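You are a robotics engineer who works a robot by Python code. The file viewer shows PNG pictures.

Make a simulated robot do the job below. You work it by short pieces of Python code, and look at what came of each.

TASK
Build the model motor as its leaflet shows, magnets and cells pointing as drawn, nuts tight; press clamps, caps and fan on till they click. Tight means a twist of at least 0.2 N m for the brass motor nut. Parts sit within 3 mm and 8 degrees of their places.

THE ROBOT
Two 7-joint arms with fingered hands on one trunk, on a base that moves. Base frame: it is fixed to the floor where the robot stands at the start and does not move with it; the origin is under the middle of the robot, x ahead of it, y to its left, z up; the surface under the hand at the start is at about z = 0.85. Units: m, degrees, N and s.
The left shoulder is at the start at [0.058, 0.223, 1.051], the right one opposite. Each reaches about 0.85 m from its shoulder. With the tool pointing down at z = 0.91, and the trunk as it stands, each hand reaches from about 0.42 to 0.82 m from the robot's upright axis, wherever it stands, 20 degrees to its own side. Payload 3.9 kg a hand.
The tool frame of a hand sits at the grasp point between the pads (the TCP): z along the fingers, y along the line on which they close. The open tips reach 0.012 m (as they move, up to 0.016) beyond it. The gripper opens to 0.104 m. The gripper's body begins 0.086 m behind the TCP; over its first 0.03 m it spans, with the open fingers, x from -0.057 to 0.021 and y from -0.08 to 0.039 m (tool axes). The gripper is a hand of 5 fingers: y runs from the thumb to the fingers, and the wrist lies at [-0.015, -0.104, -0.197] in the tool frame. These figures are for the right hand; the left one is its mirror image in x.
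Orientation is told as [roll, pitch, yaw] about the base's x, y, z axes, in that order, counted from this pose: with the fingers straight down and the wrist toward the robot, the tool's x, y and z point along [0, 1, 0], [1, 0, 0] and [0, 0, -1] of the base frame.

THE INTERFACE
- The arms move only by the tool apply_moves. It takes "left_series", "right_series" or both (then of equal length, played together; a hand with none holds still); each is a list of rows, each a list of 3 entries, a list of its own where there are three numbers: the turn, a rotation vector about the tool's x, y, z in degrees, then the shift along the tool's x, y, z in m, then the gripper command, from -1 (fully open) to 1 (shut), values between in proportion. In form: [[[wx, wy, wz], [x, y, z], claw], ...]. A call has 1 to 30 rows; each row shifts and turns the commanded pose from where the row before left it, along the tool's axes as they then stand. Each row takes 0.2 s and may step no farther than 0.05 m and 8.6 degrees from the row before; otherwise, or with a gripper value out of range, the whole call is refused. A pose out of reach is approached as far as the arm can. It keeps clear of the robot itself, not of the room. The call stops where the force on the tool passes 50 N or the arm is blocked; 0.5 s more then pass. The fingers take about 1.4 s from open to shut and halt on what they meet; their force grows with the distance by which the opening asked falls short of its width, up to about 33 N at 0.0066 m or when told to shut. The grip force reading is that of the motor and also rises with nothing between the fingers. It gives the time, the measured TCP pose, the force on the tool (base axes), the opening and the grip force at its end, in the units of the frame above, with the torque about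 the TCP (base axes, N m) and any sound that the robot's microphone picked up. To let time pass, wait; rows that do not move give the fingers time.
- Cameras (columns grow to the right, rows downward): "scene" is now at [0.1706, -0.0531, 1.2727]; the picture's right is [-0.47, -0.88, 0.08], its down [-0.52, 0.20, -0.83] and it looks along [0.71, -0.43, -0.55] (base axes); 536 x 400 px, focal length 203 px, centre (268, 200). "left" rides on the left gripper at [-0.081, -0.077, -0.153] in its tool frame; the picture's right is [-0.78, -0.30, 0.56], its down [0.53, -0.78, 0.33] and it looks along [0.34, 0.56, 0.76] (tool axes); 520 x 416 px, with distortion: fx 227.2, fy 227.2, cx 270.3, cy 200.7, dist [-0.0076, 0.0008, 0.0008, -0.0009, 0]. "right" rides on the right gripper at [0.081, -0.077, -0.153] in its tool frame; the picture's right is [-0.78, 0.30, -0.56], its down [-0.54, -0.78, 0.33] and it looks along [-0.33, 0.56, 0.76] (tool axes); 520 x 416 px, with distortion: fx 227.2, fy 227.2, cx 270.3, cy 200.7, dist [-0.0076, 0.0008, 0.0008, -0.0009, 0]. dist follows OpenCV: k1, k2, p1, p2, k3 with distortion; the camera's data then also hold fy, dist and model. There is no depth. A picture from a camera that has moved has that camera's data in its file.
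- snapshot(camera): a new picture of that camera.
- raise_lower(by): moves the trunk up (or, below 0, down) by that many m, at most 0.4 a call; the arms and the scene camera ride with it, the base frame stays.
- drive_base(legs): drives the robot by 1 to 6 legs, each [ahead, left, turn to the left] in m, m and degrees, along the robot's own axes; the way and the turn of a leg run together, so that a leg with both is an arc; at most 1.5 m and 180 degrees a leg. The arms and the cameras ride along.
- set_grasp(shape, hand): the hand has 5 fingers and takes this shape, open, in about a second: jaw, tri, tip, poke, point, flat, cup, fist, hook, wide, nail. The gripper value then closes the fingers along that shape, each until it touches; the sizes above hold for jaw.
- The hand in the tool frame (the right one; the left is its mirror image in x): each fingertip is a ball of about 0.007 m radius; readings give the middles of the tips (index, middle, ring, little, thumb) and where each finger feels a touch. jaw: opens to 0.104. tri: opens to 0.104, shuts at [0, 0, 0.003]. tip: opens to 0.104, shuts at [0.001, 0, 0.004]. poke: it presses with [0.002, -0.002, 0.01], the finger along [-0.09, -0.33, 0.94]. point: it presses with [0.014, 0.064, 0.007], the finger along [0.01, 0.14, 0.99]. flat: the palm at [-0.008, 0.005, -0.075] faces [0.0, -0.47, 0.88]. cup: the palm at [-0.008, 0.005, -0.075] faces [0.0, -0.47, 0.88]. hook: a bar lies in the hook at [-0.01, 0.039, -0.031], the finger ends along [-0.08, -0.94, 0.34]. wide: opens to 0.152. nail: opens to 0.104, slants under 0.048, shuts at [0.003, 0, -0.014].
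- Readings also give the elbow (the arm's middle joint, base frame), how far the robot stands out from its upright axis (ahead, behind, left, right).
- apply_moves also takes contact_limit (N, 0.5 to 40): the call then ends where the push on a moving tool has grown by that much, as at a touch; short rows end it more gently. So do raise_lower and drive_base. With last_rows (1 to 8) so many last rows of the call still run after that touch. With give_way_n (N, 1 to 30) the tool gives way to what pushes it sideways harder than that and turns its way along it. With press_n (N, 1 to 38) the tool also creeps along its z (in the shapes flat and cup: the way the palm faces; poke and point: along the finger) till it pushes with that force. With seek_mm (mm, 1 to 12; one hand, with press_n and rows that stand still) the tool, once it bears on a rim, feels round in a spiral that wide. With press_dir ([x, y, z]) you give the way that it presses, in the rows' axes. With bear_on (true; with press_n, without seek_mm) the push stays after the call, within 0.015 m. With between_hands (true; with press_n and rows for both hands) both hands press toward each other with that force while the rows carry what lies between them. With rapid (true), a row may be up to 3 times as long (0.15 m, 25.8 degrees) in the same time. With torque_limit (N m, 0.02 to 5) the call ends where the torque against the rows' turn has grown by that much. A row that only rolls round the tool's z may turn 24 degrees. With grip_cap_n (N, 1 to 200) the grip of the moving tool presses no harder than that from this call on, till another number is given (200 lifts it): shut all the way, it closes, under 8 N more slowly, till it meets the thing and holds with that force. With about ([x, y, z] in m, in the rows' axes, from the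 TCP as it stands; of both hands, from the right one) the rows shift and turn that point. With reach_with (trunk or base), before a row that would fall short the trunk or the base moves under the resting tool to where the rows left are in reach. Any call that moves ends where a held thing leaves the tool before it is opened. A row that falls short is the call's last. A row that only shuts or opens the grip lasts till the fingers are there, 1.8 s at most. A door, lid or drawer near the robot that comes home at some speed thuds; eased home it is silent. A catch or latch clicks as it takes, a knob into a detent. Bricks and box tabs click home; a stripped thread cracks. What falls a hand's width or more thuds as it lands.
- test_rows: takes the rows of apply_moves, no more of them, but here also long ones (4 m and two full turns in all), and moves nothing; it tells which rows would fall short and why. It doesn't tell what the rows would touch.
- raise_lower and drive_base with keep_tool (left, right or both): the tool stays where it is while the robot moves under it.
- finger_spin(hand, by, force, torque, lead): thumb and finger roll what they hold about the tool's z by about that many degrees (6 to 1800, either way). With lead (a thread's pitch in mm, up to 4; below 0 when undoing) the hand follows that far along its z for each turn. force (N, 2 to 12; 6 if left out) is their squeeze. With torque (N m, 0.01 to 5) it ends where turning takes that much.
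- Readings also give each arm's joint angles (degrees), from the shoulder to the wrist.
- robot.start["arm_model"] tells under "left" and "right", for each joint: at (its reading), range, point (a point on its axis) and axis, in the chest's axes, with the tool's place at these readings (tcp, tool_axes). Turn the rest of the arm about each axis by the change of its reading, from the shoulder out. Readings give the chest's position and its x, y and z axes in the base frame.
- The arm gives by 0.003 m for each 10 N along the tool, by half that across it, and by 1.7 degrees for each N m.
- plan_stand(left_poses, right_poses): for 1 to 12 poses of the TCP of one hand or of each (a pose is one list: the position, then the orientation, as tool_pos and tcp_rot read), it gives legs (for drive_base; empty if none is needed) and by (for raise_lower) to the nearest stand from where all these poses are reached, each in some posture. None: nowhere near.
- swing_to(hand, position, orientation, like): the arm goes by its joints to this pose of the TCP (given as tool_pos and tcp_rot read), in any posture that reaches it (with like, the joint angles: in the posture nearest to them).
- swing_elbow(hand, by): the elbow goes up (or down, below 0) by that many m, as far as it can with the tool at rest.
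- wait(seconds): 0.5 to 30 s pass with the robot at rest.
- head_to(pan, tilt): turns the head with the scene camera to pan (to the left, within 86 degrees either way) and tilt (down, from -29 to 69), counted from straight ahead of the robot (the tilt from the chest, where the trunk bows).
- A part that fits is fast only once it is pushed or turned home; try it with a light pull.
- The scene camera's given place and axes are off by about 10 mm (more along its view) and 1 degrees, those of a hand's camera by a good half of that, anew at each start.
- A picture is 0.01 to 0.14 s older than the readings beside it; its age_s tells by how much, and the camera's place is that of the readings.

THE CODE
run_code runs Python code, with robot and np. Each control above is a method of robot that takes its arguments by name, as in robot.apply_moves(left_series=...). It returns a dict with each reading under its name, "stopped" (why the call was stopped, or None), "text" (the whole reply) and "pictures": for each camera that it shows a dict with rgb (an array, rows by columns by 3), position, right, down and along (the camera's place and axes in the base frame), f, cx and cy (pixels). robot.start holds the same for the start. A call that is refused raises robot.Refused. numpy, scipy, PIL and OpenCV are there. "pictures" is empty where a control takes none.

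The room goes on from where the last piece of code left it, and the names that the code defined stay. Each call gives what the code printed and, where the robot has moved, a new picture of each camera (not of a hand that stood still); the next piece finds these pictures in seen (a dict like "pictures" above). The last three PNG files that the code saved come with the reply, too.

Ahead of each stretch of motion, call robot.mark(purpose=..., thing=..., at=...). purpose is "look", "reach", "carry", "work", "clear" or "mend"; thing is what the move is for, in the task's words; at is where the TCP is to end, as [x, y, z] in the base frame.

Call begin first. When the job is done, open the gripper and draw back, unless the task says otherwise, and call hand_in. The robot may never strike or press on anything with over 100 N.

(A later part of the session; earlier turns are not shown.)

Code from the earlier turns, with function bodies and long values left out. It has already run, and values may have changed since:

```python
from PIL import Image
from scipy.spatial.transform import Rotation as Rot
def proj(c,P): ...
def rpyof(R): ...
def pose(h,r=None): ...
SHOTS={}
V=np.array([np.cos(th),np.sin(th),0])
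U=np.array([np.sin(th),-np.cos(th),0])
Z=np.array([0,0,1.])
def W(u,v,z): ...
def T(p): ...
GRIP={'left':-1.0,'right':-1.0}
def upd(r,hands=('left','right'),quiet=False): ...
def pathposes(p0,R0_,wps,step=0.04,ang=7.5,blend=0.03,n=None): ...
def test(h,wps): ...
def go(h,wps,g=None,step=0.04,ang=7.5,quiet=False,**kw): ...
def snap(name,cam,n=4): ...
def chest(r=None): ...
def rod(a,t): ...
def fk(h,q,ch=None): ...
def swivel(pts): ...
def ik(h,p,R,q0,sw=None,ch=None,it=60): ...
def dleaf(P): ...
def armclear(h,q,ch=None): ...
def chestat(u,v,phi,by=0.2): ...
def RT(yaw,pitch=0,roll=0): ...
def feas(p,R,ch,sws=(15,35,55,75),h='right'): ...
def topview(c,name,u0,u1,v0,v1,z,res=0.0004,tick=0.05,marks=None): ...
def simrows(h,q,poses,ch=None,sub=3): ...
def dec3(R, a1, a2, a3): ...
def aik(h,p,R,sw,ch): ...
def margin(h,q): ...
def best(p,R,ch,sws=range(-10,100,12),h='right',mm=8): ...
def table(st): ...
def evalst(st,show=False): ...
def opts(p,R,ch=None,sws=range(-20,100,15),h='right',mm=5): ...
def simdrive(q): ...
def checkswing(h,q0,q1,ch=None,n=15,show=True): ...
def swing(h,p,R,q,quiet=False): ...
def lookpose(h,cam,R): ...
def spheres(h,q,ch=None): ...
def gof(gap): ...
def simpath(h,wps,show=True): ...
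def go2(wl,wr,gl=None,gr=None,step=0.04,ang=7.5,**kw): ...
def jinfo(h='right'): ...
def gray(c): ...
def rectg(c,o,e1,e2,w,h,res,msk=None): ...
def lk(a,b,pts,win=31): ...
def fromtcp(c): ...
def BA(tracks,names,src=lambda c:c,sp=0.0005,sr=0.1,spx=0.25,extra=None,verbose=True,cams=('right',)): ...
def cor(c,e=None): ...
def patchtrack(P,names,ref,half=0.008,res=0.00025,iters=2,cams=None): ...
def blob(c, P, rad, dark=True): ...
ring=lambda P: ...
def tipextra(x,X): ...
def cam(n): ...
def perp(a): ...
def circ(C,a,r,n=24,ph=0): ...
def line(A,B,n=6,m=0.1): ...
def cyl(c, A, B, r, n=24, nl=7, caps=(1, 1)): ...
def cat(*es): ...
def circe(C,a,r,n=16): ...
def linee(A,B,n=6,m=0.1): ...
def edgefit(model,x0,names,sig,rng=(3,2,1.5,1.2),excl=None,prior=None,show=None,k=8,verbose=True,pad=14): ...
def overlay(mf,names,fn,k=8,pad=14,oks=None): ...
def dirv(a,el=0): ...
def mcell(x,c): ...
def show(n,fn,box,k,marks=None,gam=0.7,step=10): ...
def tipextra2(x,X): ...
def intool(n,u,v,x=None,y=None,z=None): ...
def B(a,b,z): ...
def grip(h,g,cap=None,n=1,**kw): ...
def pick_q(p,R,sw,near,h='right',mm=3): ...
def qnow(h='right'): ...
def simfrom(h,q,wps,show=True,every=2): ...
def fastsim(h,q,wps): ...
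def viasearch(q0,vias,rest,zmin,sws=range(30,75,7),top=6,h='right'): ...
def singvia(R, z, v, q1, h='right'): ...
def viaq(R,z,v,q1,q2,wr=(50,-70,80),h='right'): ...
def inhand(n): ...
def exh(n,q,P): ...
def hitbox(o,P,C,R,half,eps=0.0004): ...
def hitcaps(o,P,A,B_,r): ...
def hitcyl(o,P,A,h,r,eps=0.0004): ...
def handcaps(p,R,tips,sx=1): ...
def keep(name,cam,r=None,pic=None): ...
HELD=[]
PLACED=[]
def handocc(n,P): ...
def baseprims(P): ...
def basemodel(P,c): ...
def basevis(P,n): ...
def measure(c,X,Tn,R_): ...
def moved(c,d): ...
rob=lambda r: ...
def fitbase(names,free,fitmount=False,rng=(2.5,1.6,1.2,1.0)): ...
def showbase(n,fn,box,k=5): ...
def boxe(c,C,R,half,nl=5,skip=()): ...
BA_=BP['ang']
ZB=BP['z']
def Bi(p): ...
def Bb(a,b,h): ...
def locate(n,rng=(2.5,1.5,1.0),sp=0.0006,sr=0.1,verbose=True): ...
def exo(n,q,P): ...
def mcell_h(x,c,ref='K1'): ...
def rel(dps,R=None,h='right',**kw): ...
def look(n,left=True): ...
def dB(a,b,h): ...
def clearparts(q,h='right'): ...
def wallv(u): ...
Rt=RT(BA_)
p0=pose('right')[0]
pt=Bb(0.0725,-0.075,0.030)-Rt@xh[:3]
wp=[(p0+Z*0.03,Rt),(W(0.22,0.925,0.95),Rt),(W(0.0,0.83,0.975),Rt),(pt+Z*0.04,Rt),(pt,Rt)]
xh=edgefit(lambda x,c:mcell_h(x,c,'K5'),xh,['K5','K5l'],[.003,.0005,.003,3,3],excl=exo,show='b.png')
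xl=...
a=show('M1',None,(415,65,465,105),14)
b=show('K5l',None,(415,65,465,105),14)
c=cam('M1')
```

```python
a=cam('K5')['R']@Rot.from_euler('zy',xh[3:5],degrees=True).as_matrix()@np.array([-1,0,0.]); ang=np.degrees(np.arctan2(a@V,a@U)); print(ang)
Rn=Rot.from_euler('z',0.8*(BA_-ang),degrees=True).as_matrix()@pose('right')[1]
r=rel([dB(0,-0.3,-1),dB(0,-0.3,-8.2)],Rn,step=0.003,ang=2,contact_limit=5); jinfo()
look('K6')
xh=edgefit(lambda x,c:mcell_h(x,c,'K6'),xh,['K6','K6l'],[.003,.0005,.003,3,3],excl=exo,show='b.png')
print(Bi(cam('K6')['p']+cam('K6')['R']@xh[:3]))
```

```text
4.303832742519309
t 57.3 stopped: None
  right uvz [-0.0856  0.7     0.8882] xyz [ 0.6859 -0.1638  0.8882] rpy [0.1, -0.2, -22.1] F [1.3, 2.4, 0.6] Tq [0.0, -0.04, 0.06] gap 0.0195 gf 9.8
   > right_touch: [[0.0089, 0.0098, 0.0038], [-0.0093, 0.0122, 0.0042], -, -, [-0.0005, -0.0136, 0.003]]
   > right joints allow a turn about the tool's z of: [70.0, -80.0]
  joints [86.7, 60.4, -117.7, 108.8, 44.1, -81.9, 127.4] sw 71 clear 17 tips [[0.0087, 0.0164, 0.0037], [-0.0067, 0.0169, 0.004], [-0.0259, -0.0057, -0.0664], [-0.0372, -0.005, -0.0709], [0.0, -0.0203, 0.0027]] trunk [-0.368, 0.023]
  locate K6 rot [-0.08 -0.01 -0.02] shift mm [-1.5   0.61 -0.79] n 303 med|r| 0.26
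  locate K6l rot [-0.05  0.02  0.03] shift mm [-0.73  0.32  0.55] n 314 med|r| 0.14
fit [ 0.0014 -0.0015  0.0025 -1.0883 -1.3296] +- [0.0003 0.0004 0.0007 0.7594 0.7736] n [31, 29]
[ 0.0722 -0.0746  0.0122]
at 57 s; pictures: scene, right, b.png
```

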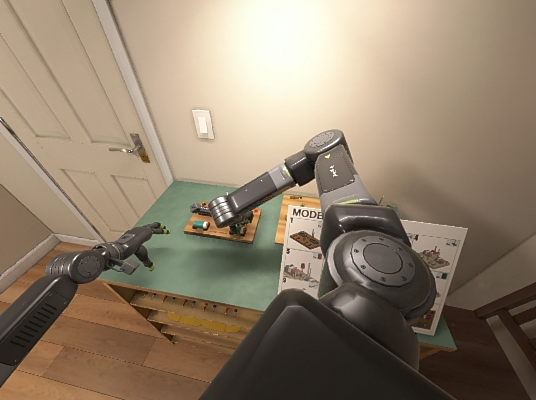

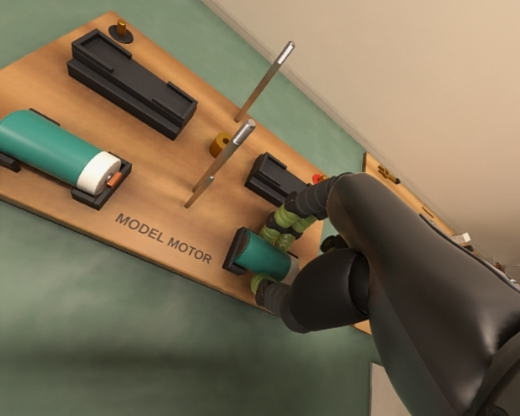

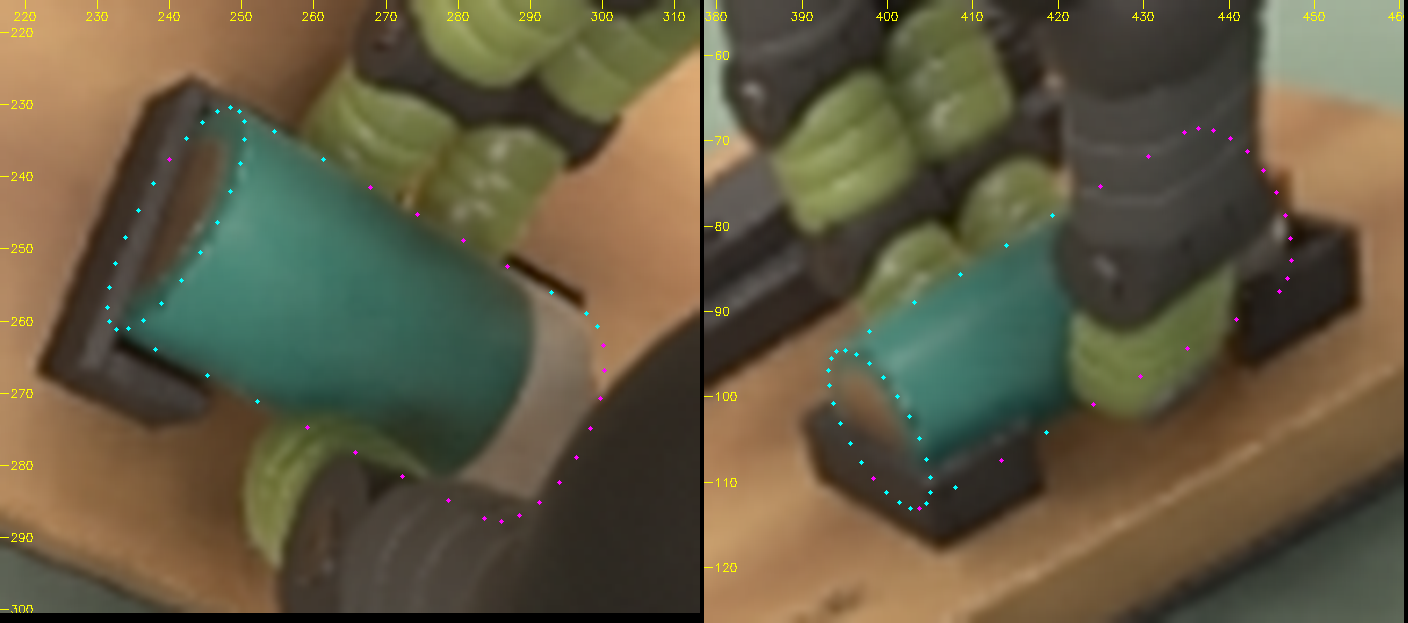

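```python
robot.mark(purpose='clear',thing='cell',at=(pose('right')[0]+Z*0.05).tolist())
r=grip('right',gof(0.034)); HELD[:]=[]
RB=np.stack([dirv(BA_),dirv(BA_+90),Z],1); PLACED.append(('box',Bb(0.0725,-0.075,0.013),RB,np.array([0.025,0.012,0.012])))
def Rz_(a): return np.stack([dirv(a),dirv(a+90),Z],1)
def mmag(x,c):
    C=W(*x[:3]); R=Rz_(x[3]); h=np.array(x[4:7])
    return cat(boxe(c,C,R,h,8),linee(C+R@[0,-h[1],h[2]],C+R@[0,h[1],h[2]],4,0.2))
for n in ('P1','P2','P3','G1','G2','G4','G6','G7'): SHOTS[n].setdefault('held',[])
exo2=lambda n,q,P:handocc(n,P)
m1=edgefit(mmag,[0.331,0.861,0.863,152,0.034,0.008,0.006],['P1','P2','G4'],[.004,.004,.003,4,.003,.002,.002],excl=exo2,show='a.png')
m2=edgefit(mmag,[0.378,0.775,0.863,-45,0.034,0.008,0.006],['P1','P2','G5'],[.004,.004,.003,4,.003,.002,.002],excl=exo2,show='b.png')
```

```text
t 58.8 stopped: None
  right uvz [-0.084   0.7012  0.8875] xyz [ 0.6865 -0.1657  0.8875] rpy [0.1, -0.1, -22.3] F [-0.4, -0.5, 0.5] Tq [0.04, 0.01, 0.02] gap 0.0338 gf 0.1
   > left_mean force: [0.11, 0.21, 0.11]
   > right_mean force: [0.52, 1.02, 0.52]
   > right joints allow a turn about the tool's z of: [70.0, -80.0]
  tips [[0.0088, 0.0235, 0.0031], [-0.0089, 0.0248, 0.0044], [-0.0248, -0.006, -0.0569], [-0.0374, -0.0069, -0.0629], [-0.0011, -0.025, 0.003]]
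fit [  0.3312   0.8626   0.8657 150.6552   0.0348   0.008    0.0063] +- [0.0003 0.0002 0.0006 0.4571 0.0003 0.0002 0.0004] n [52, 48, 26]
fit [  0.3791   0.7746   0.8642 -44.716    0.0349   0.008    0.0068] +- [0.0003 0.0002 0.0005 0.43   0.0003 0.0002 0.0004] n [44, 51, 19]
at 59 s; pictures: scene, right, a.png, b.png
```

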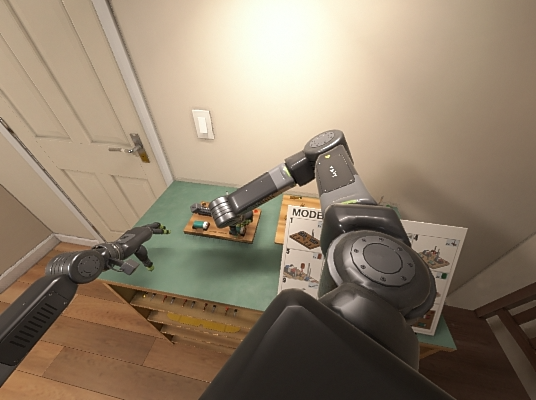

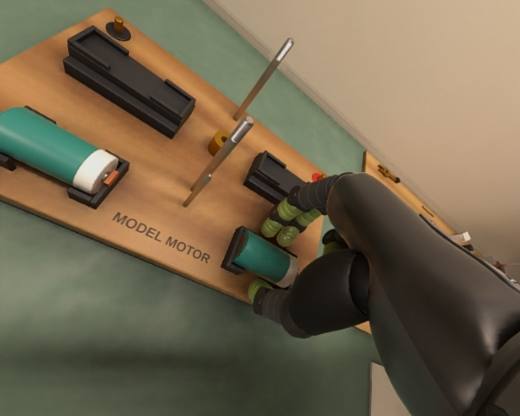

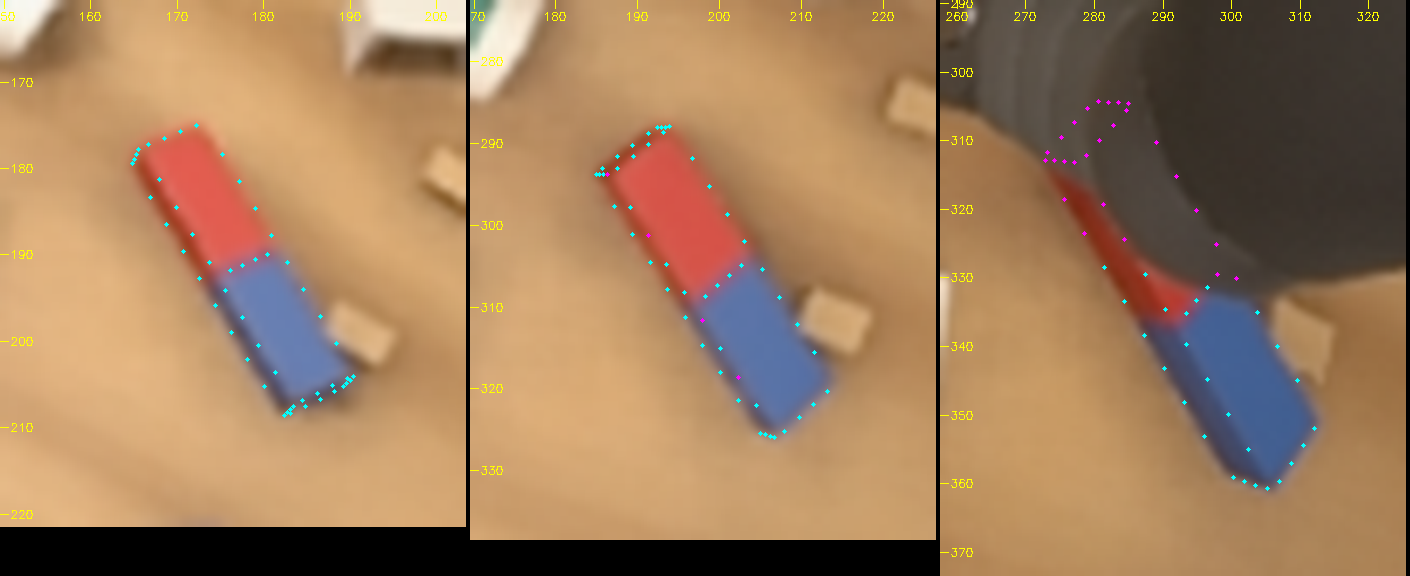

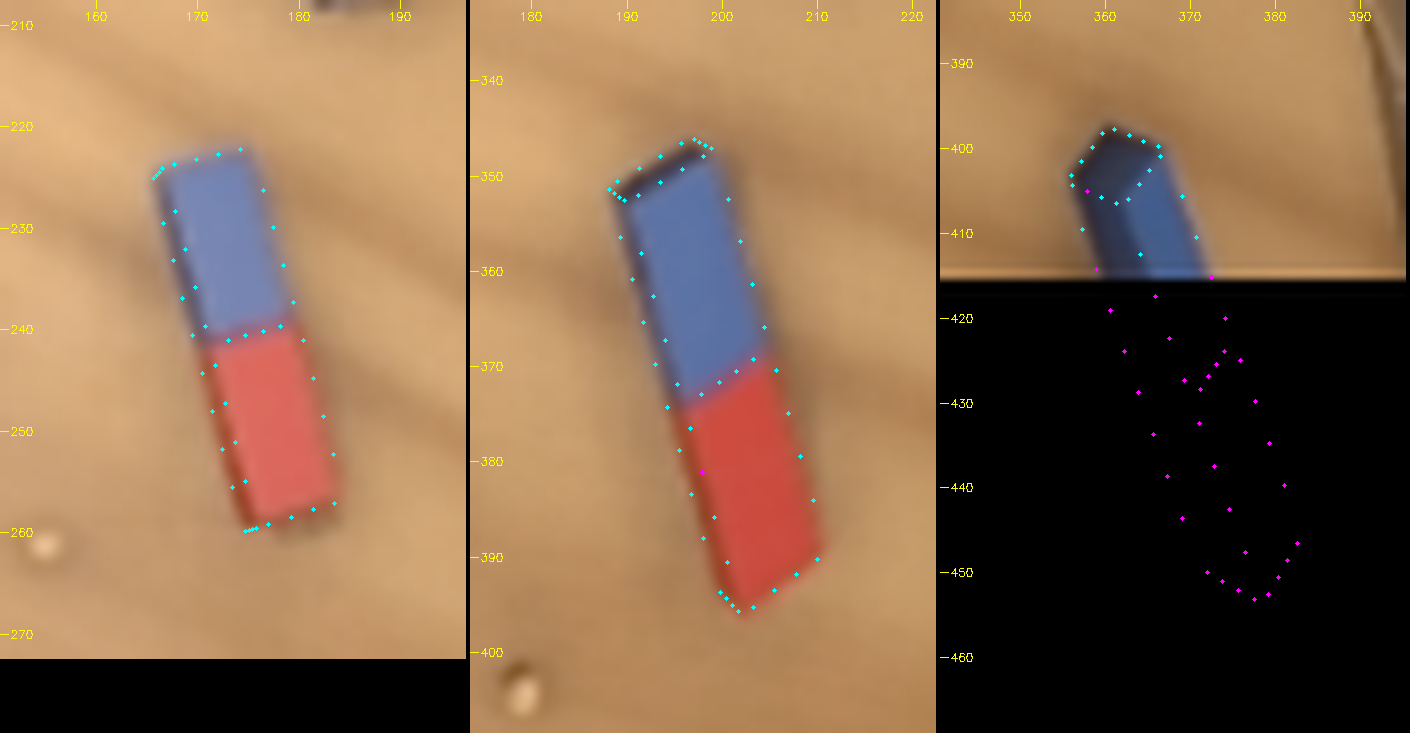

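```python
def o2(nm,p,R,sws=range(-10,90,12)):
    print(nm)
    for sw in sws:
        qs=[q for q in aik('right',p,R,sw,chest()) if margin('right',q)>3 and q[2]<30]
        if qs: print('     sw%4d cl %+4.0f'%(sw,1000*armclear('right',qs[0])),qs[0][:4].round().astype(int).tolist(),'  '.join(str(q[4:].round().astype(int).tolist()) for q in qs))
o2('M1 60',W(0.331,0.8626,0.871),RT(60.7)); o2('M1 -119',W(0.331,0.8626,0.871),RT(-119.3))
o2('M2 -135',W(0.379,0.7746,0.871),RT(-134.7)); o2('M2 45',W(0.379,0.7746,0.871),RT(45.3));o2('M2 -45 tilt',W(0.379,0.7746,0.871),RT(-44.7,0,-12)); 
o2('magR -89',Bb(0.073,0,0.03),RT(-89)); o2('magL 91',Bb(-0.073,0,0.03),RT(91)); o2('magL -89',Bb(-0.073,0,0.03),RT(-89)); o2('magR 91',Bb(0.073,0,0.03),RT(91))
print(RT(0,0,-12)@[0,0,-1]@U)
```

```text
M1 60
     sw -10 cl  +86 [-30, 103, -68, 66] [65, 53, 48]  [-115, -53, -132]
     sw   2 cl  +81 [-2, 102, -86, 66] [52, 47, 53]  [-128, -47, -127]
     sw  14 cl  +73 [28, 103, -105, 66] [37, 42, 60]  [-143, -42, -120]
     sw  26 cl  +63 [53, 105, -119, 66] [20, 39, 69]  [-160, -39, -111]
     sw  38 cl  +50 [71, 108, -127, 66] [2, 38, 79]
     sw  50 cl  +33 [86, 112, -130, 66] [-17, 39, 90]
     sw  62 cl  +14 [97, 116, -130, 66] [-34, 42, 100]  [146, -42, -80]
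     sw  74 cl   -6 [108, 120, -129, 66] [-49, 46, 107]  [131, -46, -73]
     sw  86 cl  -25 [117, 124, -127, 66] [-62, 52, 112]  [118, -52, -68]
M1 -119
     sw  50 cl  +66 [81, 86, -124, 57] [-84, 86, -29]  [96, -86, 151]
     sw  62 cl  +46 [6, 85, -39, 57] [-94, 92, -29]  [86, -92, 151]
     sw  74 cl  +21 [-12, 80, -10, 57] [-105, 98, -29]  [75, -98, 151]
     sw  86 cl   -6 [-14, 75, 2, 57] [-116, 103, -32]  [64, -103, 148]
M2 -135
     sw -10 cl +105 [-55, 117, -41, 76] [-25, 55, -35]  [155, -55, 145]
     sw   2 cl +103 [-44, 112, -42, 76] [-38, 59, -27]  [142, -59, 153]
     sw  14 cl  +97 [-29, 107, -47, 76] [-50, 64, -21]  [130, -64, 159]
     sw  26 cl  +90 [-6, 102, -59, 76] [-61, 70, -17]  [119, -70, 163]
     sw  38 cl  +77 [30, 100, -85, 76] [-72, 77, -13]  [108, -77, 167]
     sw  50 cl  +60 [70, 101, -114, 76] [-81, 85, -12]  [99, -85, 168]
     sw  62 cl  +40 [96, 105, -130, 76] [-90, 93, -11]
     sw  74 cl  +13 [114, 110, -137, 76] [-100, 100, -12]  [80, -100, 168]
     sw  86 cl  -14 [126, 115, -139, 76] [-109, 108, -14]  [71, -108, 166]
M2 45
     sw -10 cl  +18 [6, 109, -105, 90] [81, 46, 30]  [-99, -46, -150]
     sw   2 cl  +12 [27, 112, -117, 90] [70, 37, 34]  [-110, -37, -146]
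     sw  14 cl   +5 [44, 116, -124, 90] [56, 30, 41]  [-124, -29, -139]
     sw  26 cl   -3 [58, 121, -127, 90] [35, 23, 55]  [-145, -23, -125]
     sw  38 cl  -12 [70, 126, -128, 90] [6, 20, 77]
     sw  50 cl  -20 [80, 131, -127, 90] [-25, 21, 102]  [155, -21, -78]
     sw  62 cl  -28 [90, 136, -125, 90] [-49, 27, 119]  [131, -27, -61]
     sw  74 cl  -31 [99, 140, -123, 90] [-65, 34, 128]  [115, -34, -52]
M2 -45 tilt
     sw -10 cl  +34 [-43, 121, -52, 105] [-127, 27, -20]  [53, -27, 160]
     sw   2 cl  +32 [-27, 116, -58, 105] [-124, 35, -31]  [56, -35, 149]
     sw  14 cl  +28 [-7, 112, -69, 105] [-124, 43, -40]  [56, -43, 140]
     sw  26 cl  +22 [18, 110, -85, 105] [-126, 51, -48]  [54, -51, 132]
     sw  38 cl  +16 [45, 110, -102, 105] [-129, 59, -55]  [51, -59, 125]
     sw  50 cl   +5 [68, 113, -116, 105] [-132, 67, -62]  [48, -67, 118]
     sw  62 cl  -11 [87, 118, -125, 105] [-136, 74, -70]  [44, -74, 110]
     sw  74 cl  -27 [101, 124, -129, 105] [-142, 80, -77]  [38, -80, 103]
     sw  86 cl  -36 [113, 130, -131, 105] [-147, 86, -85]  [33, -86, 95]
magR -89
     sw  50 cl  +79 [92, 37, -133, 52] [-73, 94, -19]  [107, -94, 161]
     sw  62 cl  +59 [87, 40, -119, 52] [-83, 99, -18]  [97, -99, 162]
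     sw  74 cl  +39 [80, 41, -104, 52] [-94, 104, -17]  [86, -104, 163]
     sw  86 cl  +16 [74, 42, -89, 52] [-105, 110, -18]  [75, -110, 162]
magL 91
     sw  50 cl  +86 [95, 46, -136, 60] [-28, 26, 128]  [152, -26, -52]
     sw  62 cl  +66 [88, 50, -120, 60] [-47, 30, 139]  [133, -30, -41]
     sw  74 cl  +43 [80, 52, -103, 60] [-63, 35, 145]  [117, -35, -35]
     sw  86 cl  +19 [70, 52, -85, 60] [-76, 41, 149]  [104, -41, -31]
magL -89
magR 91
     sw   2 cl +100 [-62, 143, -15, 84] [71, 34, 49]  [-109, -34, -131]
     sw  14 cl  +98 [-60, 135, -8, 84] [56, 27, 57]  [-124, -27, -123]
     sw  26 cl  +96 [-59, 128, 1, 84] [34, 21, 71]  [-146, -21, -109]
     sw  38 cl  +93 [-61, 120, 12, 84] [3, 18, 95]
     sw  62 cl  +80 [100, 73, -132, 84] [-53, 26, 136]  [127, -26, -44]
     sw  74 cl  +55 [72, 77, -96, 84] [-69, 33, 144]  [111, -33, -36]
     sw  86 cl  +21 [42, 75, -57, 84] [-80, 41, 147]  [100, -41, -33]
-0.2079116908177593
at 59 s; pictures: none, as the robot has not moved
```

```python
def wallclear(q,h='right'):
    p,R,pts,_=fk(h,q); P=np.vstack([np.array([[0.085,-0.08,-0.158]])@R.T+p,pts[5],pts[3],np.array([[0.008,0.045,-0.03],[-0.03,0.025,-0.05],[-0.045,0.02,-0.05],[-0.02,-0.02,-0.1]])@R.T+p])
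    return (wallv(P@U)-P@V-np.array([0.02,0.055,0.06,0.012,0.012,0.012,0.04])).min()
def sim(q,wps,every=4,show=True):
    q=np.array(q,float); p,R,_,_=fk('right',q); ps=pathposes(p,R,wps,0.03,6); qs=[]; er=0
    for pp,RR in ps:
        q,e=ik('right',pp,RR,q,None,None,8); qs.append(q); er=max(er,e)
    if show:
        for qq,(pp,RR) in list(zip(qs,ps))[::-1][::every][::-1]: print('  ',T(pp).round(3),'yaw %4.0f'%((rpyof(RR)[2]+20.4+180)%360-180),qq.round().astype(int),'sw %.0f leaf %.0f wall %.0f'%(swivel(fk('right',qq)[2]),1000*armclear('right',qq),1000*wallclear(qq)))
    print('   err %.4f'%er,'min leaf %.0f'%(1000*min(armclear('right',qq) for qq in qs)),'wall %.0f'%(1000*min(wallclear(qq) for qq in qs)),'margin %.0f'%min(margin('right',qq) for qq in qs),'end',qs[-1].round().astype(int),'sw %.0f'%swivel(fk('right',qs[-1])[2]))
    return qs[-1]
p0=pose('right')[0]; Rm2=RT(m2[3]-90); pm2=W(m2[0],m2[1],0.871)
wp=[(p0+Z*0.05,RT(-2)),(W(0.0,0.82,0.98),RT(-45)),(W(0.18,0.84,0.98),RT(-100)),(W(0.33,0.80,0.96),RT(-130)),(pm2+Z*0.05,Rm2),(pm2,Rm2)]
q1=sim(qnow(),wp)
q2=sim(q1,[(pm2+Z*0.05,Rm2),(W(0.25,0.82,0.96),RT(-120)),(W(0.05,0.81,0.96),RT(-95)),(Bb(0.073,0,0.07),RT(-89)),(Bb(0.073,0,0.03),RT(-89))])
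```

```text
[-0.084  0.699  0.905] yaw   -2 [  89   62 -117  110   45  -83  126] sw 72 leaf 23 wall 244
   [-0.052  0.747  0.954] yaw  -18 [  94   67 -114  107   55  -91  127] sw 75 leaf 52 wall 197
   [-0.006  0.812  0.977] yaw  -42 [  96   69 -112   94   63  -98  131] sw 77 leaf 83 wall 139
   [0.067 0.827 0.98 ] yaw  -65 [  96   75 -111   89   69 -104  142] sw 77 leaf 85 wall 109
   [0.144 0.836 0.98 ] yaw  -89 [  96   82 -110   84   76 -108  153] sw 78 leaf 81 wall 62
   [0.24  0.824 0.972] yaw -112 [  95   93 -110   82   81 -110  163] sw 78 leaf 76 wall 51
   [0.347 0.791 0.946] yaw -132 [  94  106 -113   81   85 -107  169] sw 76 leaf 62 wall 78
   [0.379 0.775 0.871] yaw -135 [  95  104 -130   76   90  -92  169] sw 61 leaf 42 wall 95
   err 0.0000 min leaf 23 wall 45 margin 3 end [  95  104 -130   76   90  -92  169] sw 61
   [0.379 0.775 0.887] yaw -135 [  94  106 -125   78   88  -96  169] sw 65 leaf 44 wall 95
   [0.306 0.8   0.943] yaw -126 [  95  101 -115   81   86 -107  169] sw 75 leaf 68 wall 69
   [0.194 0.817 0.96 ] yaw -113 [  96   86 -114   80   87 -108  169] sw 75 leaf 78 wall 56
   [0.077 0.811 0.96 ] yaw  -98 [  94   70 -114   77   88 -107  166] sw 73 leaf 83 wall 74
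   [-0.037  0.787  0.949] yaw  -91 [  90   52 -112   65   91 -106  166] sw 71 leaf 75 wall 106
   [-0.089  0.774  0.903] yaw  -89 [  84   41 -112   52   91 -102  163] sw 68 leaf 49 wall 122
   err 0.0001 min leaf 44 wall 51 margin 2 end [  84   41 -112   52   91 -102  163] sw 68
at 59 s; pictures: none, as the robot has not moved
```

```python
t=test('right',wp)
if 'every row' in t['text']:
    robot.mark(purpose='reach',thing='magnet',at=pm2.tolist())
    r=go('right',wp[:-1]); jinfo(); print(clearparts(qnow()))
    r=upd(robot.set_grasp(shape='tip',hand='right'),('right',)); GRIP['right']=-1; print(r['right_fingertips'])
    snap('G8','right'); snap('G8l','left')
    m2b=edgefit(mmag,[m2[0],m2[1],0.865,m2[3],0.035,0.008,0.0065],['G8'],[.004,.004,.0003,4,.0002,.0002,.0003],excl=exo2,show='a.png',pad=30)
```

```text
every row is in reach
right fingertips at the last pose, as now bent (base frame): [[0.577, -0.643, 0.867], [0.569, -0.626, 0.867], [0.59, -0.599, 0.928], [0.586, -0.588, 0.934], [0.617, -0.613, 0.868]]
t 64.2 stopped: None
  right uvz [0.3771 0.7748 0.9211] xyz [ 0.5948 -0.6235  0.9211] rpy [-0.2, 0.0, -154.9] F [-0.3, 0.7, -0.2] Tq [0.02, -0.01, 0.0] gap 0.0338 gf 0.1
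   > right joints allow a turn about the tool's z of: [0.0, -360.0]
  joints [91.3, 108.9, -117.1, 81.6, 87.0, -100.7, 170.0] sw 70 clear 57 tips [[0.0088, 0.0235, 0.0031], [-0.0089, 0.0248, 0.0044], [-0.0253, -0.0064, -0.0545], [-0.0377, -0.0076, -0.0627], [-0.0011, -0.025, 0.003]] trunk [-0.375, 0.016]
{'upper': (np.float64(0.141), 1.0, [0.432, 0.599, 1.25]), 'fore': (np.float64(0.107), 0.35000000000000003, [0.383, 0.682, 1.205]), 'wrist': np.float64(0.208), 'cam': np.float64(0.259)}
t 65.1 stopped: None
  right uvz [0.3768 0.7749 0.9212] xyz [ 0.5949 -0.6233  0.9212] rpy [-0.2, -0.1, -154.9] F [1.2, -0.3, 0.3] Tq [0.01, 0.01, 0.02] gap 0.097 gf 0.0
[[0.0, 0.0577, 0.003], [-0.0097, -0.004, -0.0437], [-0.0253, -0.0064, -0.0545], [-0.0377, -0.0076, -0.0627], [0.0007, -0.0586, 0.0023]]
fit [  0.3783   0.7744   0.865  -44.9066   0.0349   0.0078   0.0067] +- [0.0002 0.0004 0.0006 0.4153 0.0002 0.0001 0.0005] n [49]
at 66 s; pictures: scene, right, a.png
```

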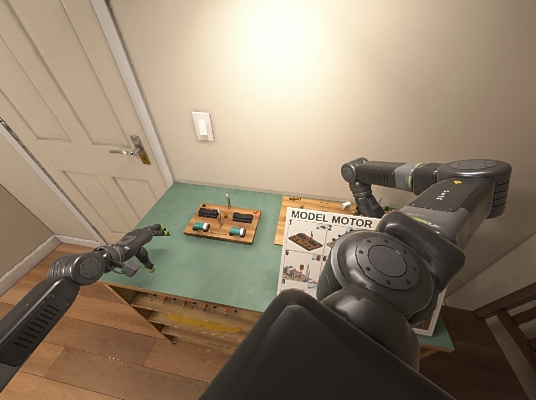

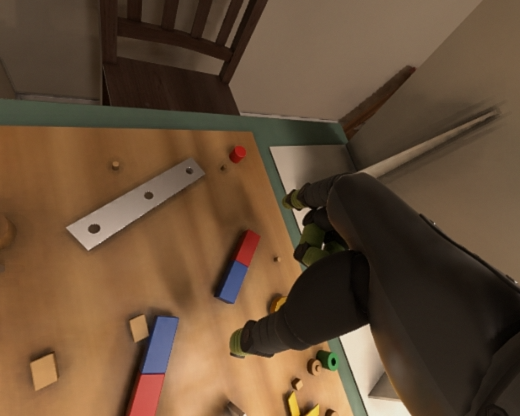

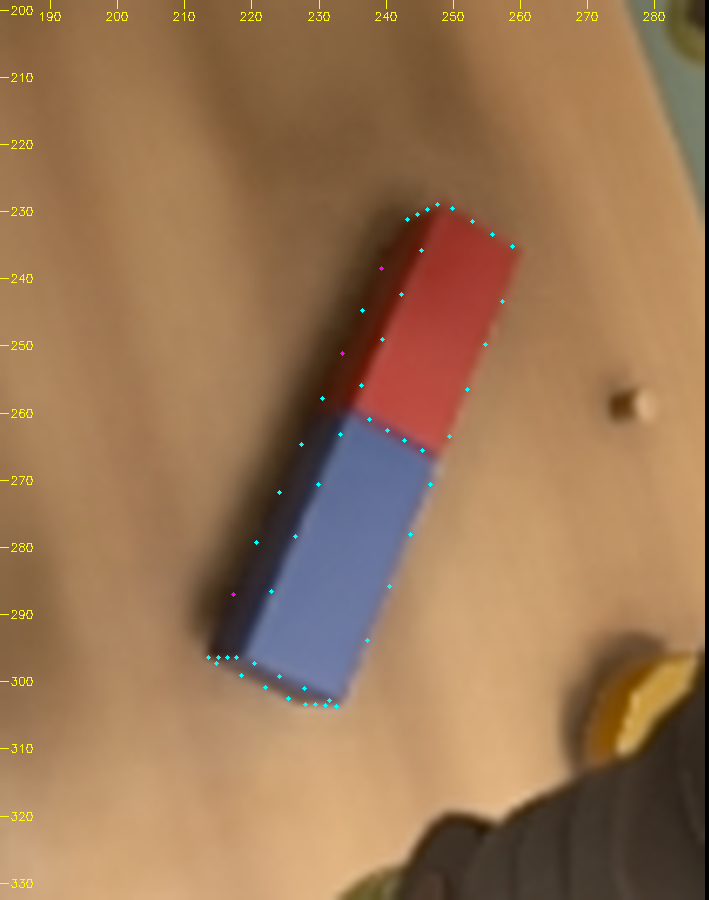

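```python
pg=W(m2b[0]+0.0003,m2b[1],0.8712); Rg=RT(-134.7)
r=go('right',[(pg+Z*0.02,Rg),(pg,Rg)],g=gof(0.088),step=0.015); jinfo()
snap('G9','right')
def mmag_h(x,c,ref):
    p,R=cam(ref)['p'],cam(ref)['R']; C=p+R@x[:3]; Rm=R@Rot.from_rotvec(x[3:6],degrees=True).as_matrix()@np.array([[0,1,0],[1,0,0],[0,0,-1.]]); h=np.array([0.035,0.008,0.0062])
    return cat(boxe(c,C,Rm,h,10),linee(C+Rm@[0,-h[1],h[2]],C+Rm@[0,h[1],h[2]],4,0.2))
xh=edgefit(lambda x,c:mmag_h(x,c,'G9'),[0,0,0.0057,0,0,0],['G9'],[.003,.003,.001,.3,.3,3],excl=exo2,show='a.png',pad=25)
```

```text
t 67.2 stopped: None
  right uvz [0.3787 0.775  0.8703] xyz [ 0.5944 -0.6251  0.8703] rpy [-0.2, 0.0, -154.9] F [-0.5, 0.4, -0.3] Tq [0.01, 0.01, 0.01] gap 0.0851 gf 0.1
   > right joints allow a turn about the tool's z of: [10.0, -360.0]
  joints [90.5, 103.4, -128.4, 76.6, 92.3, -89.5, 169.6] sw 58 clear 49 tips [[-0.0003, 0.0511, 0.0042], [-0.0092, -0.0049, -0.0475], [-0.0253, -0.0064, -0.0545], [-0.0377, -0.0076, -0.0627], [-0.0008, -0.0522, 0.0019]] trunk [-0.375, 0.016]
fit [-0.0005 -0.0003  0.0057 -0.1358  0.1881  0.4711] +- [0.0004 0.0003 0.0008 0.5186 0.5664 0.4566] n [64]
at 67 s; pictures: scene, right, a.png
```

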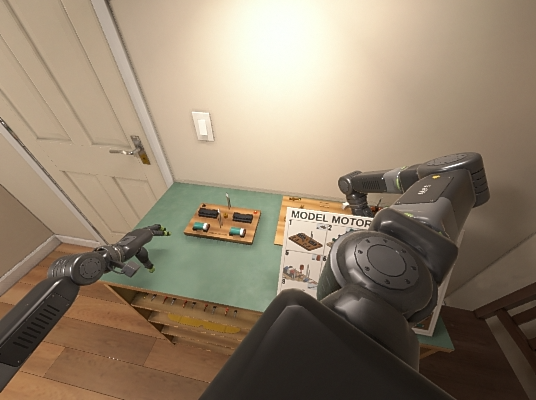

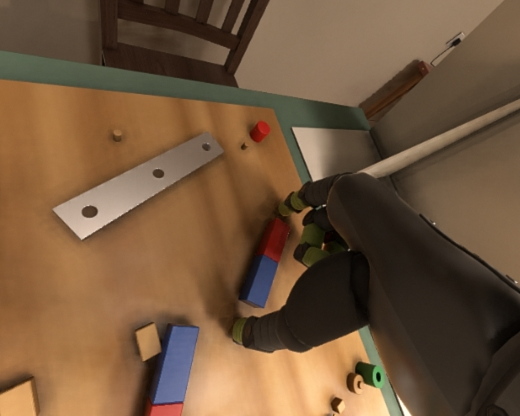

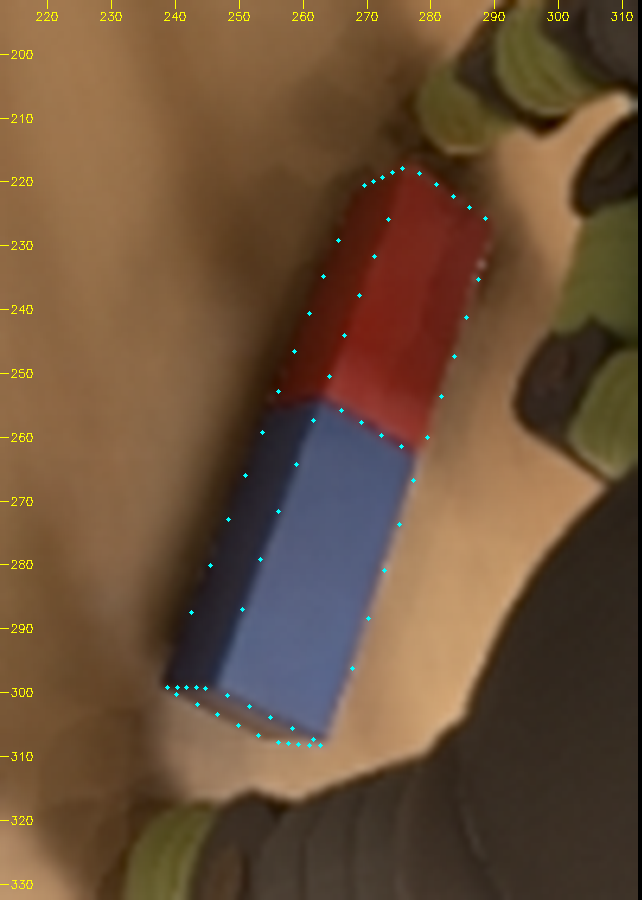

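```python
r=grip('right',1.0,12); snap('G10','right')
xh=edgefit(lambda x,c:mmag_h(x,c,'G10'),xh,['G10'],[.003,.003,.0006,2,2,3],excl=exo2,show='a.png',pad=25)
```

```text
t 68.7 stopped: None
  right uvz [0.3791 0.7753 0.8706] xyz [ 0.5945 -0.6256  0.8706] rpy [-0.2, 0.0, -154.8] F [0.4, -1.2, -0.1] Tq [0.01, -0.04, 0.01] gap 0.0637 gf 11.7
   > left_mean force: [0.02, -0.12, -0.14]
   > right_mean force: [0.19, -0.15, 0.14]
   > right_touch: [[0.0006, 0.0359, 0.0043], -, -, -, [-0.0006, -0.0337, 0.0024]]
   > right joints allow a turn about the tool's z of: [10.0, -360.0]
  tips [[0.0017, 0.0398, 0.0037], [-0.0089, -0.0032, -0.053], [-0.0253, -0.0073, -0.0612], [-0.0359, -0.0086, -0.0657], [0.0009, -0.0394, 0.0032]]
fit [ 0.0001  0.0008  0.0058 -1.2301  3.1223 -0.7423] +- [0.0006 0.0005 0.001  2.5    1.4734 1.4393] n [36]
at 69 s; pictures: scene, right, a.png
```

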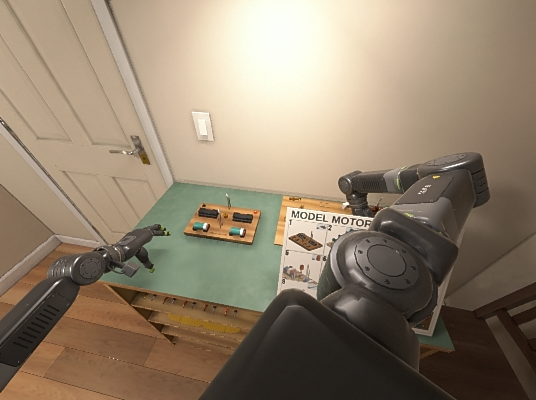

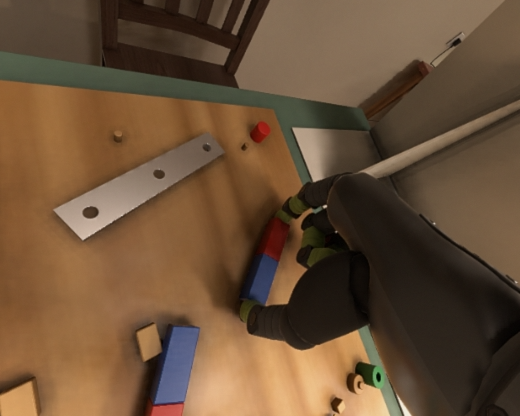

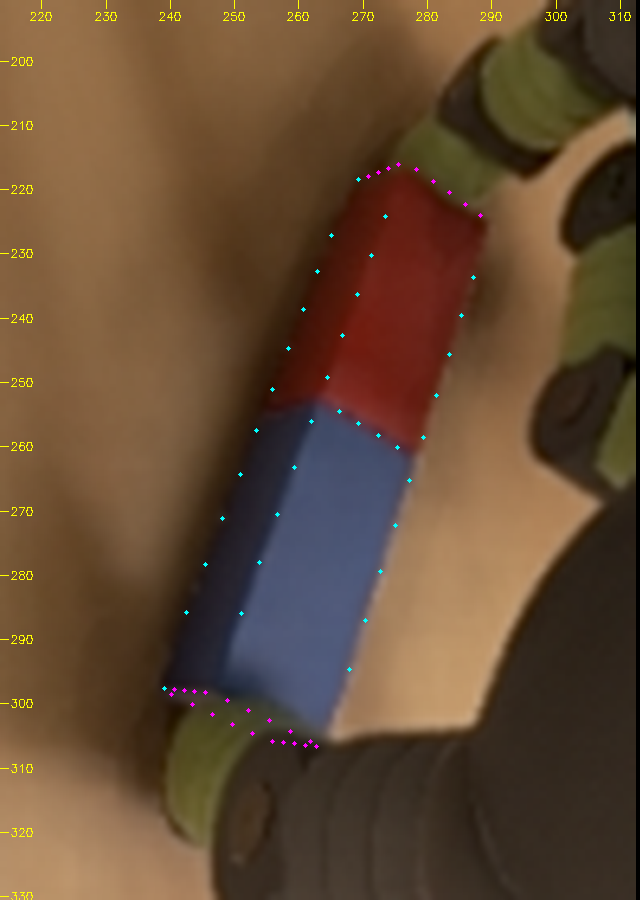

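```python
p0=pose('right')[0]; Rt=RT(BA_-90); pt=Bb(0.073,0,0.037)-Rt@np.array([0,0.0008,0.0058])
wp=[(p0+Z*0.045,Rg),(W(0.25,0.81,0.96),RT(-115)),(W(0.05,0.80,0.96),RT(-92)),(pt+Z*0.03,Rt),(pt,Rt)]
q2=sim(qnow(),wp,show=False)
robot.mark(purpose='carry',thing='magnet',at=(pt-Z*0.013).tolist())
HELD[:]=[(np.array([0,-0.03,0.005]),np.array([0,0.03,0.005]),0.013)]
r=go('right',wp); jinfo(); look('K7')
xh=edgefit(lambda x,c:mmag_h(x,c,'K7'),xh,['K7','K7l'],[.003,.003,.002,3,6,3],excl=exo,show='a.png',pad=20)
def magpose(n,x):
    p,R=cam(n)['p'],cam(n)['R']; C=p+R@x[:3]; Rm=R@Rot.from_rotvec(x[3:6],degrees=True).as_matrix()@np.array([[0,1,0],[1,0,0],[0,0,-1.]])
    print('  centre',Bi(C),'rot in base',Rot.from_matrix(RB.T@Rm).as_rotvec(degrees=True).round(1)); return C,Rm
C,Rm=magpose('K7',xh)
```

```text
err 0.0001 min leaf 52 wall 63 margin 2 end [  83   41 -110   52   90 -103  163] sw 70
t 73.1 stopped: None
  right uvz [-0.0899  0.7755  0.9134] xyz [ 0.7582 -0.1861  0.9134] rpy [0.2, -0.2, -109.5] F [-0.6, -0.2, -0.6] Tq [0.0, 0.0, -0.01] gap 0.0632 gf 12.1
   > right_touch: [[-0.002, 0.0347, 0.0047], -, -, -, [0.0006, -0.0338, 0.0036]]
   > right joints allow a turn about the tool's z of: [20.0, -150.0]
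  joints [82.5, 41.6, -107.7, 53.3, 88.4, -104.0, 163.5] sw 72 clear 53 tips [[-0.0003, 0.0397, 0.0041], [-0.0088, -0.003, -0.058], [-0.0253, -0.0034, -0.0659], [-0.0376, -0.0059, -0.0694], [0.0016, -0.0393, 0.003]] trunk [-0.375, 0.016]
  locate K7 rot [ 0.02 -0.04 -0.01] shift mm [ 0.2   0.23 -0.13] n 178 med|r| 0.25
  locate K7l rot [-0.02  0.01  0.03] shift mm [-1.12 -0.    0.34] n 327 med|r| 0.18
fit [0.0002 0.0006 0.0057 0.2666 1.857  1.7815] +- [0.0002 0.0003 0.0002 0.6043 1.2857 0.4398] n [34, 35]
  centre [0.0731 0.0023 0.0348] rot in base [ 2.1  0.1 -2. ]
at 73 s; pictures: scene, right, a.png
```

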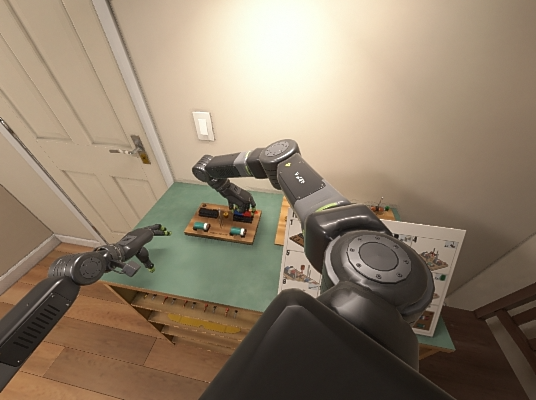

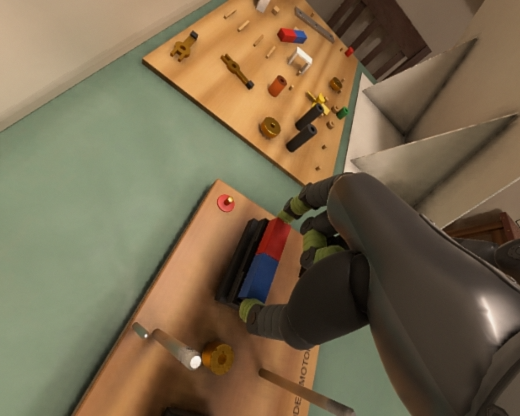

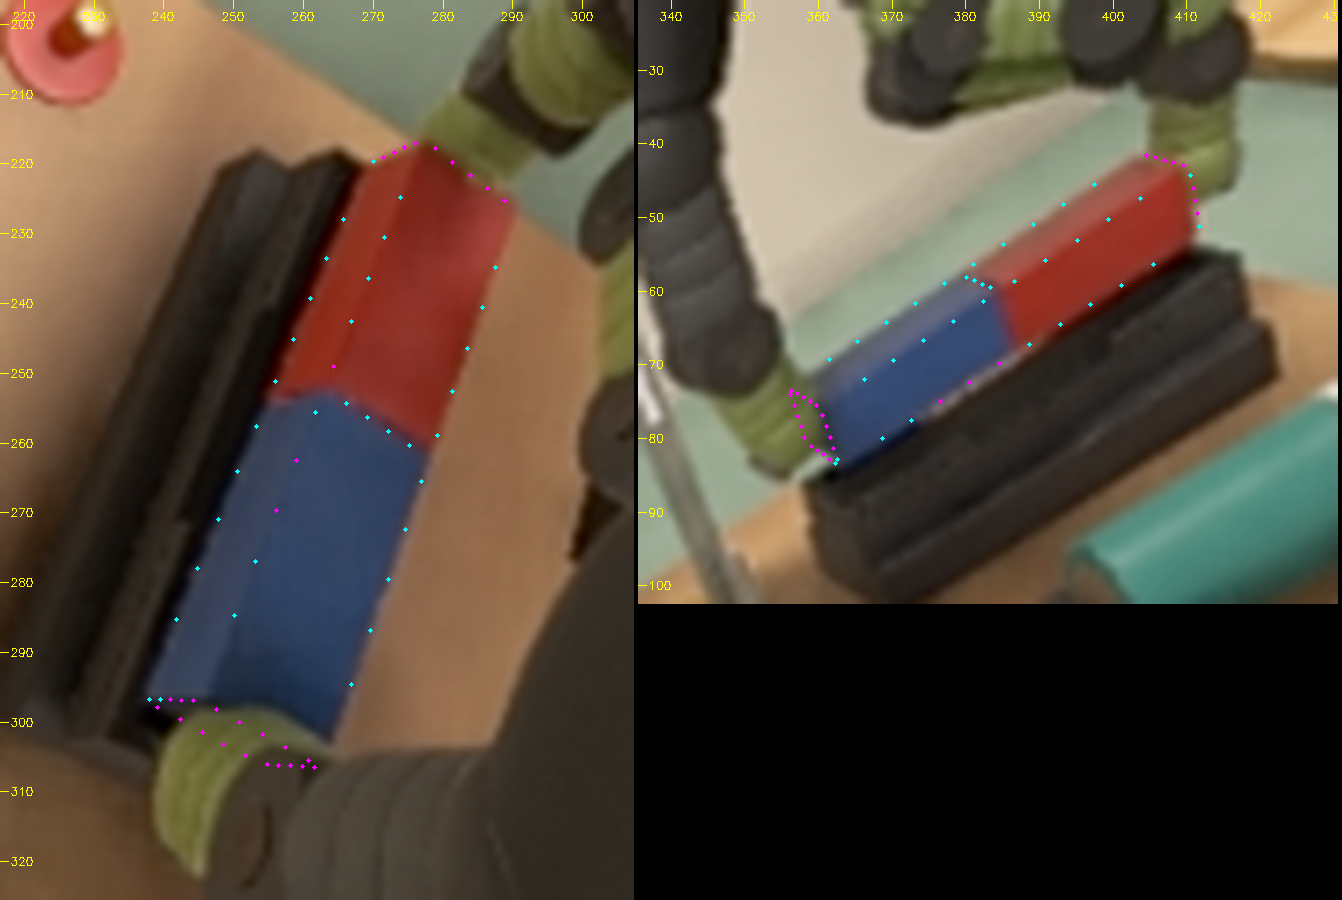

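```python
def Rw(a,R=None): return Rot.from_euler('z',a,degrees=True).as_matrix()@(pose('right')[1] if R is None else R)
r=rel([dB(0,-2.3,-2),dB(0,-2.3,-12)],Rw(2.0),step=0.003,ang=2,contact_limit=4); jinfo()
look('K8')
xh=edgefit(lambda x,c:mmag_h(x,c,'K8'),xh,['K8','K8l'],[.003,.003,.002,3,6,3],excl=exo,show='a.png',pad=20); C,Rm=magpose('K8',xh)
```

```text
t 75.0 stopped: stopped in row 6 (right hand): the force on the tool changed by as much as was asked; the commanded pose now lies on the row's line, as far along as the tool got
  right uvz [-0.0891  0.7742  0.9056] xyz [ 0.7567 -0.1864  0.9056] rpy [0.0, -0.1, -107.9] F [-0.1, -0.3, 0.2] Tq [0.0, 0.01, -0.06] gap 0.0631 gf 12.1
   > right_touch: [[-0.001, 0.0356, 0.0043], -, -, -, [-0.001, -0.034, 0.0027]]
   > right joints allow a turn about the tool's z of: [20.0, -150.0]
   > stopped in row 6 (right hand): the force on the tool changed by as much as was asked; the commanded pose now lies on the row's line, as far along as the tool got
  joints [81.6, 41.4, -107.6, 53.5, 87.5, -103.0, 162.6] sw 71 clear 50 tips [[-0.0003, 0.0397, 0.0041], [-0.0088, -0.003, -0.058], [-0.0253, -0.0034, -0.0659], [-0.0376, -0.0059, -0.0694], [-0.0017, -0.0392, 0.0027]] trunk [-0.375, 0.016]
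  locate K8 rot [-0.02 -0.02  0.02] shift mm [-0.62  0.27 -0.38] n 150 med|r| 0.25
  locate K8l rot [-0.04  0.02  0.02] shift mm [-1.16 -0.28  0.45] n 310 med|r| 0.19
fit [-0.0008  0.0006  0.0056  0.1326  0.8052  0.1079] +- [0.0002 0.0002 0.0002 0.5853 1.3039 0.498 ] n [37, 36]
  centre [0.0731 0.0001 0.0269] rot in base [0.8 0.  1.3]
at 75 s; pictures: scene, right, a.png
```

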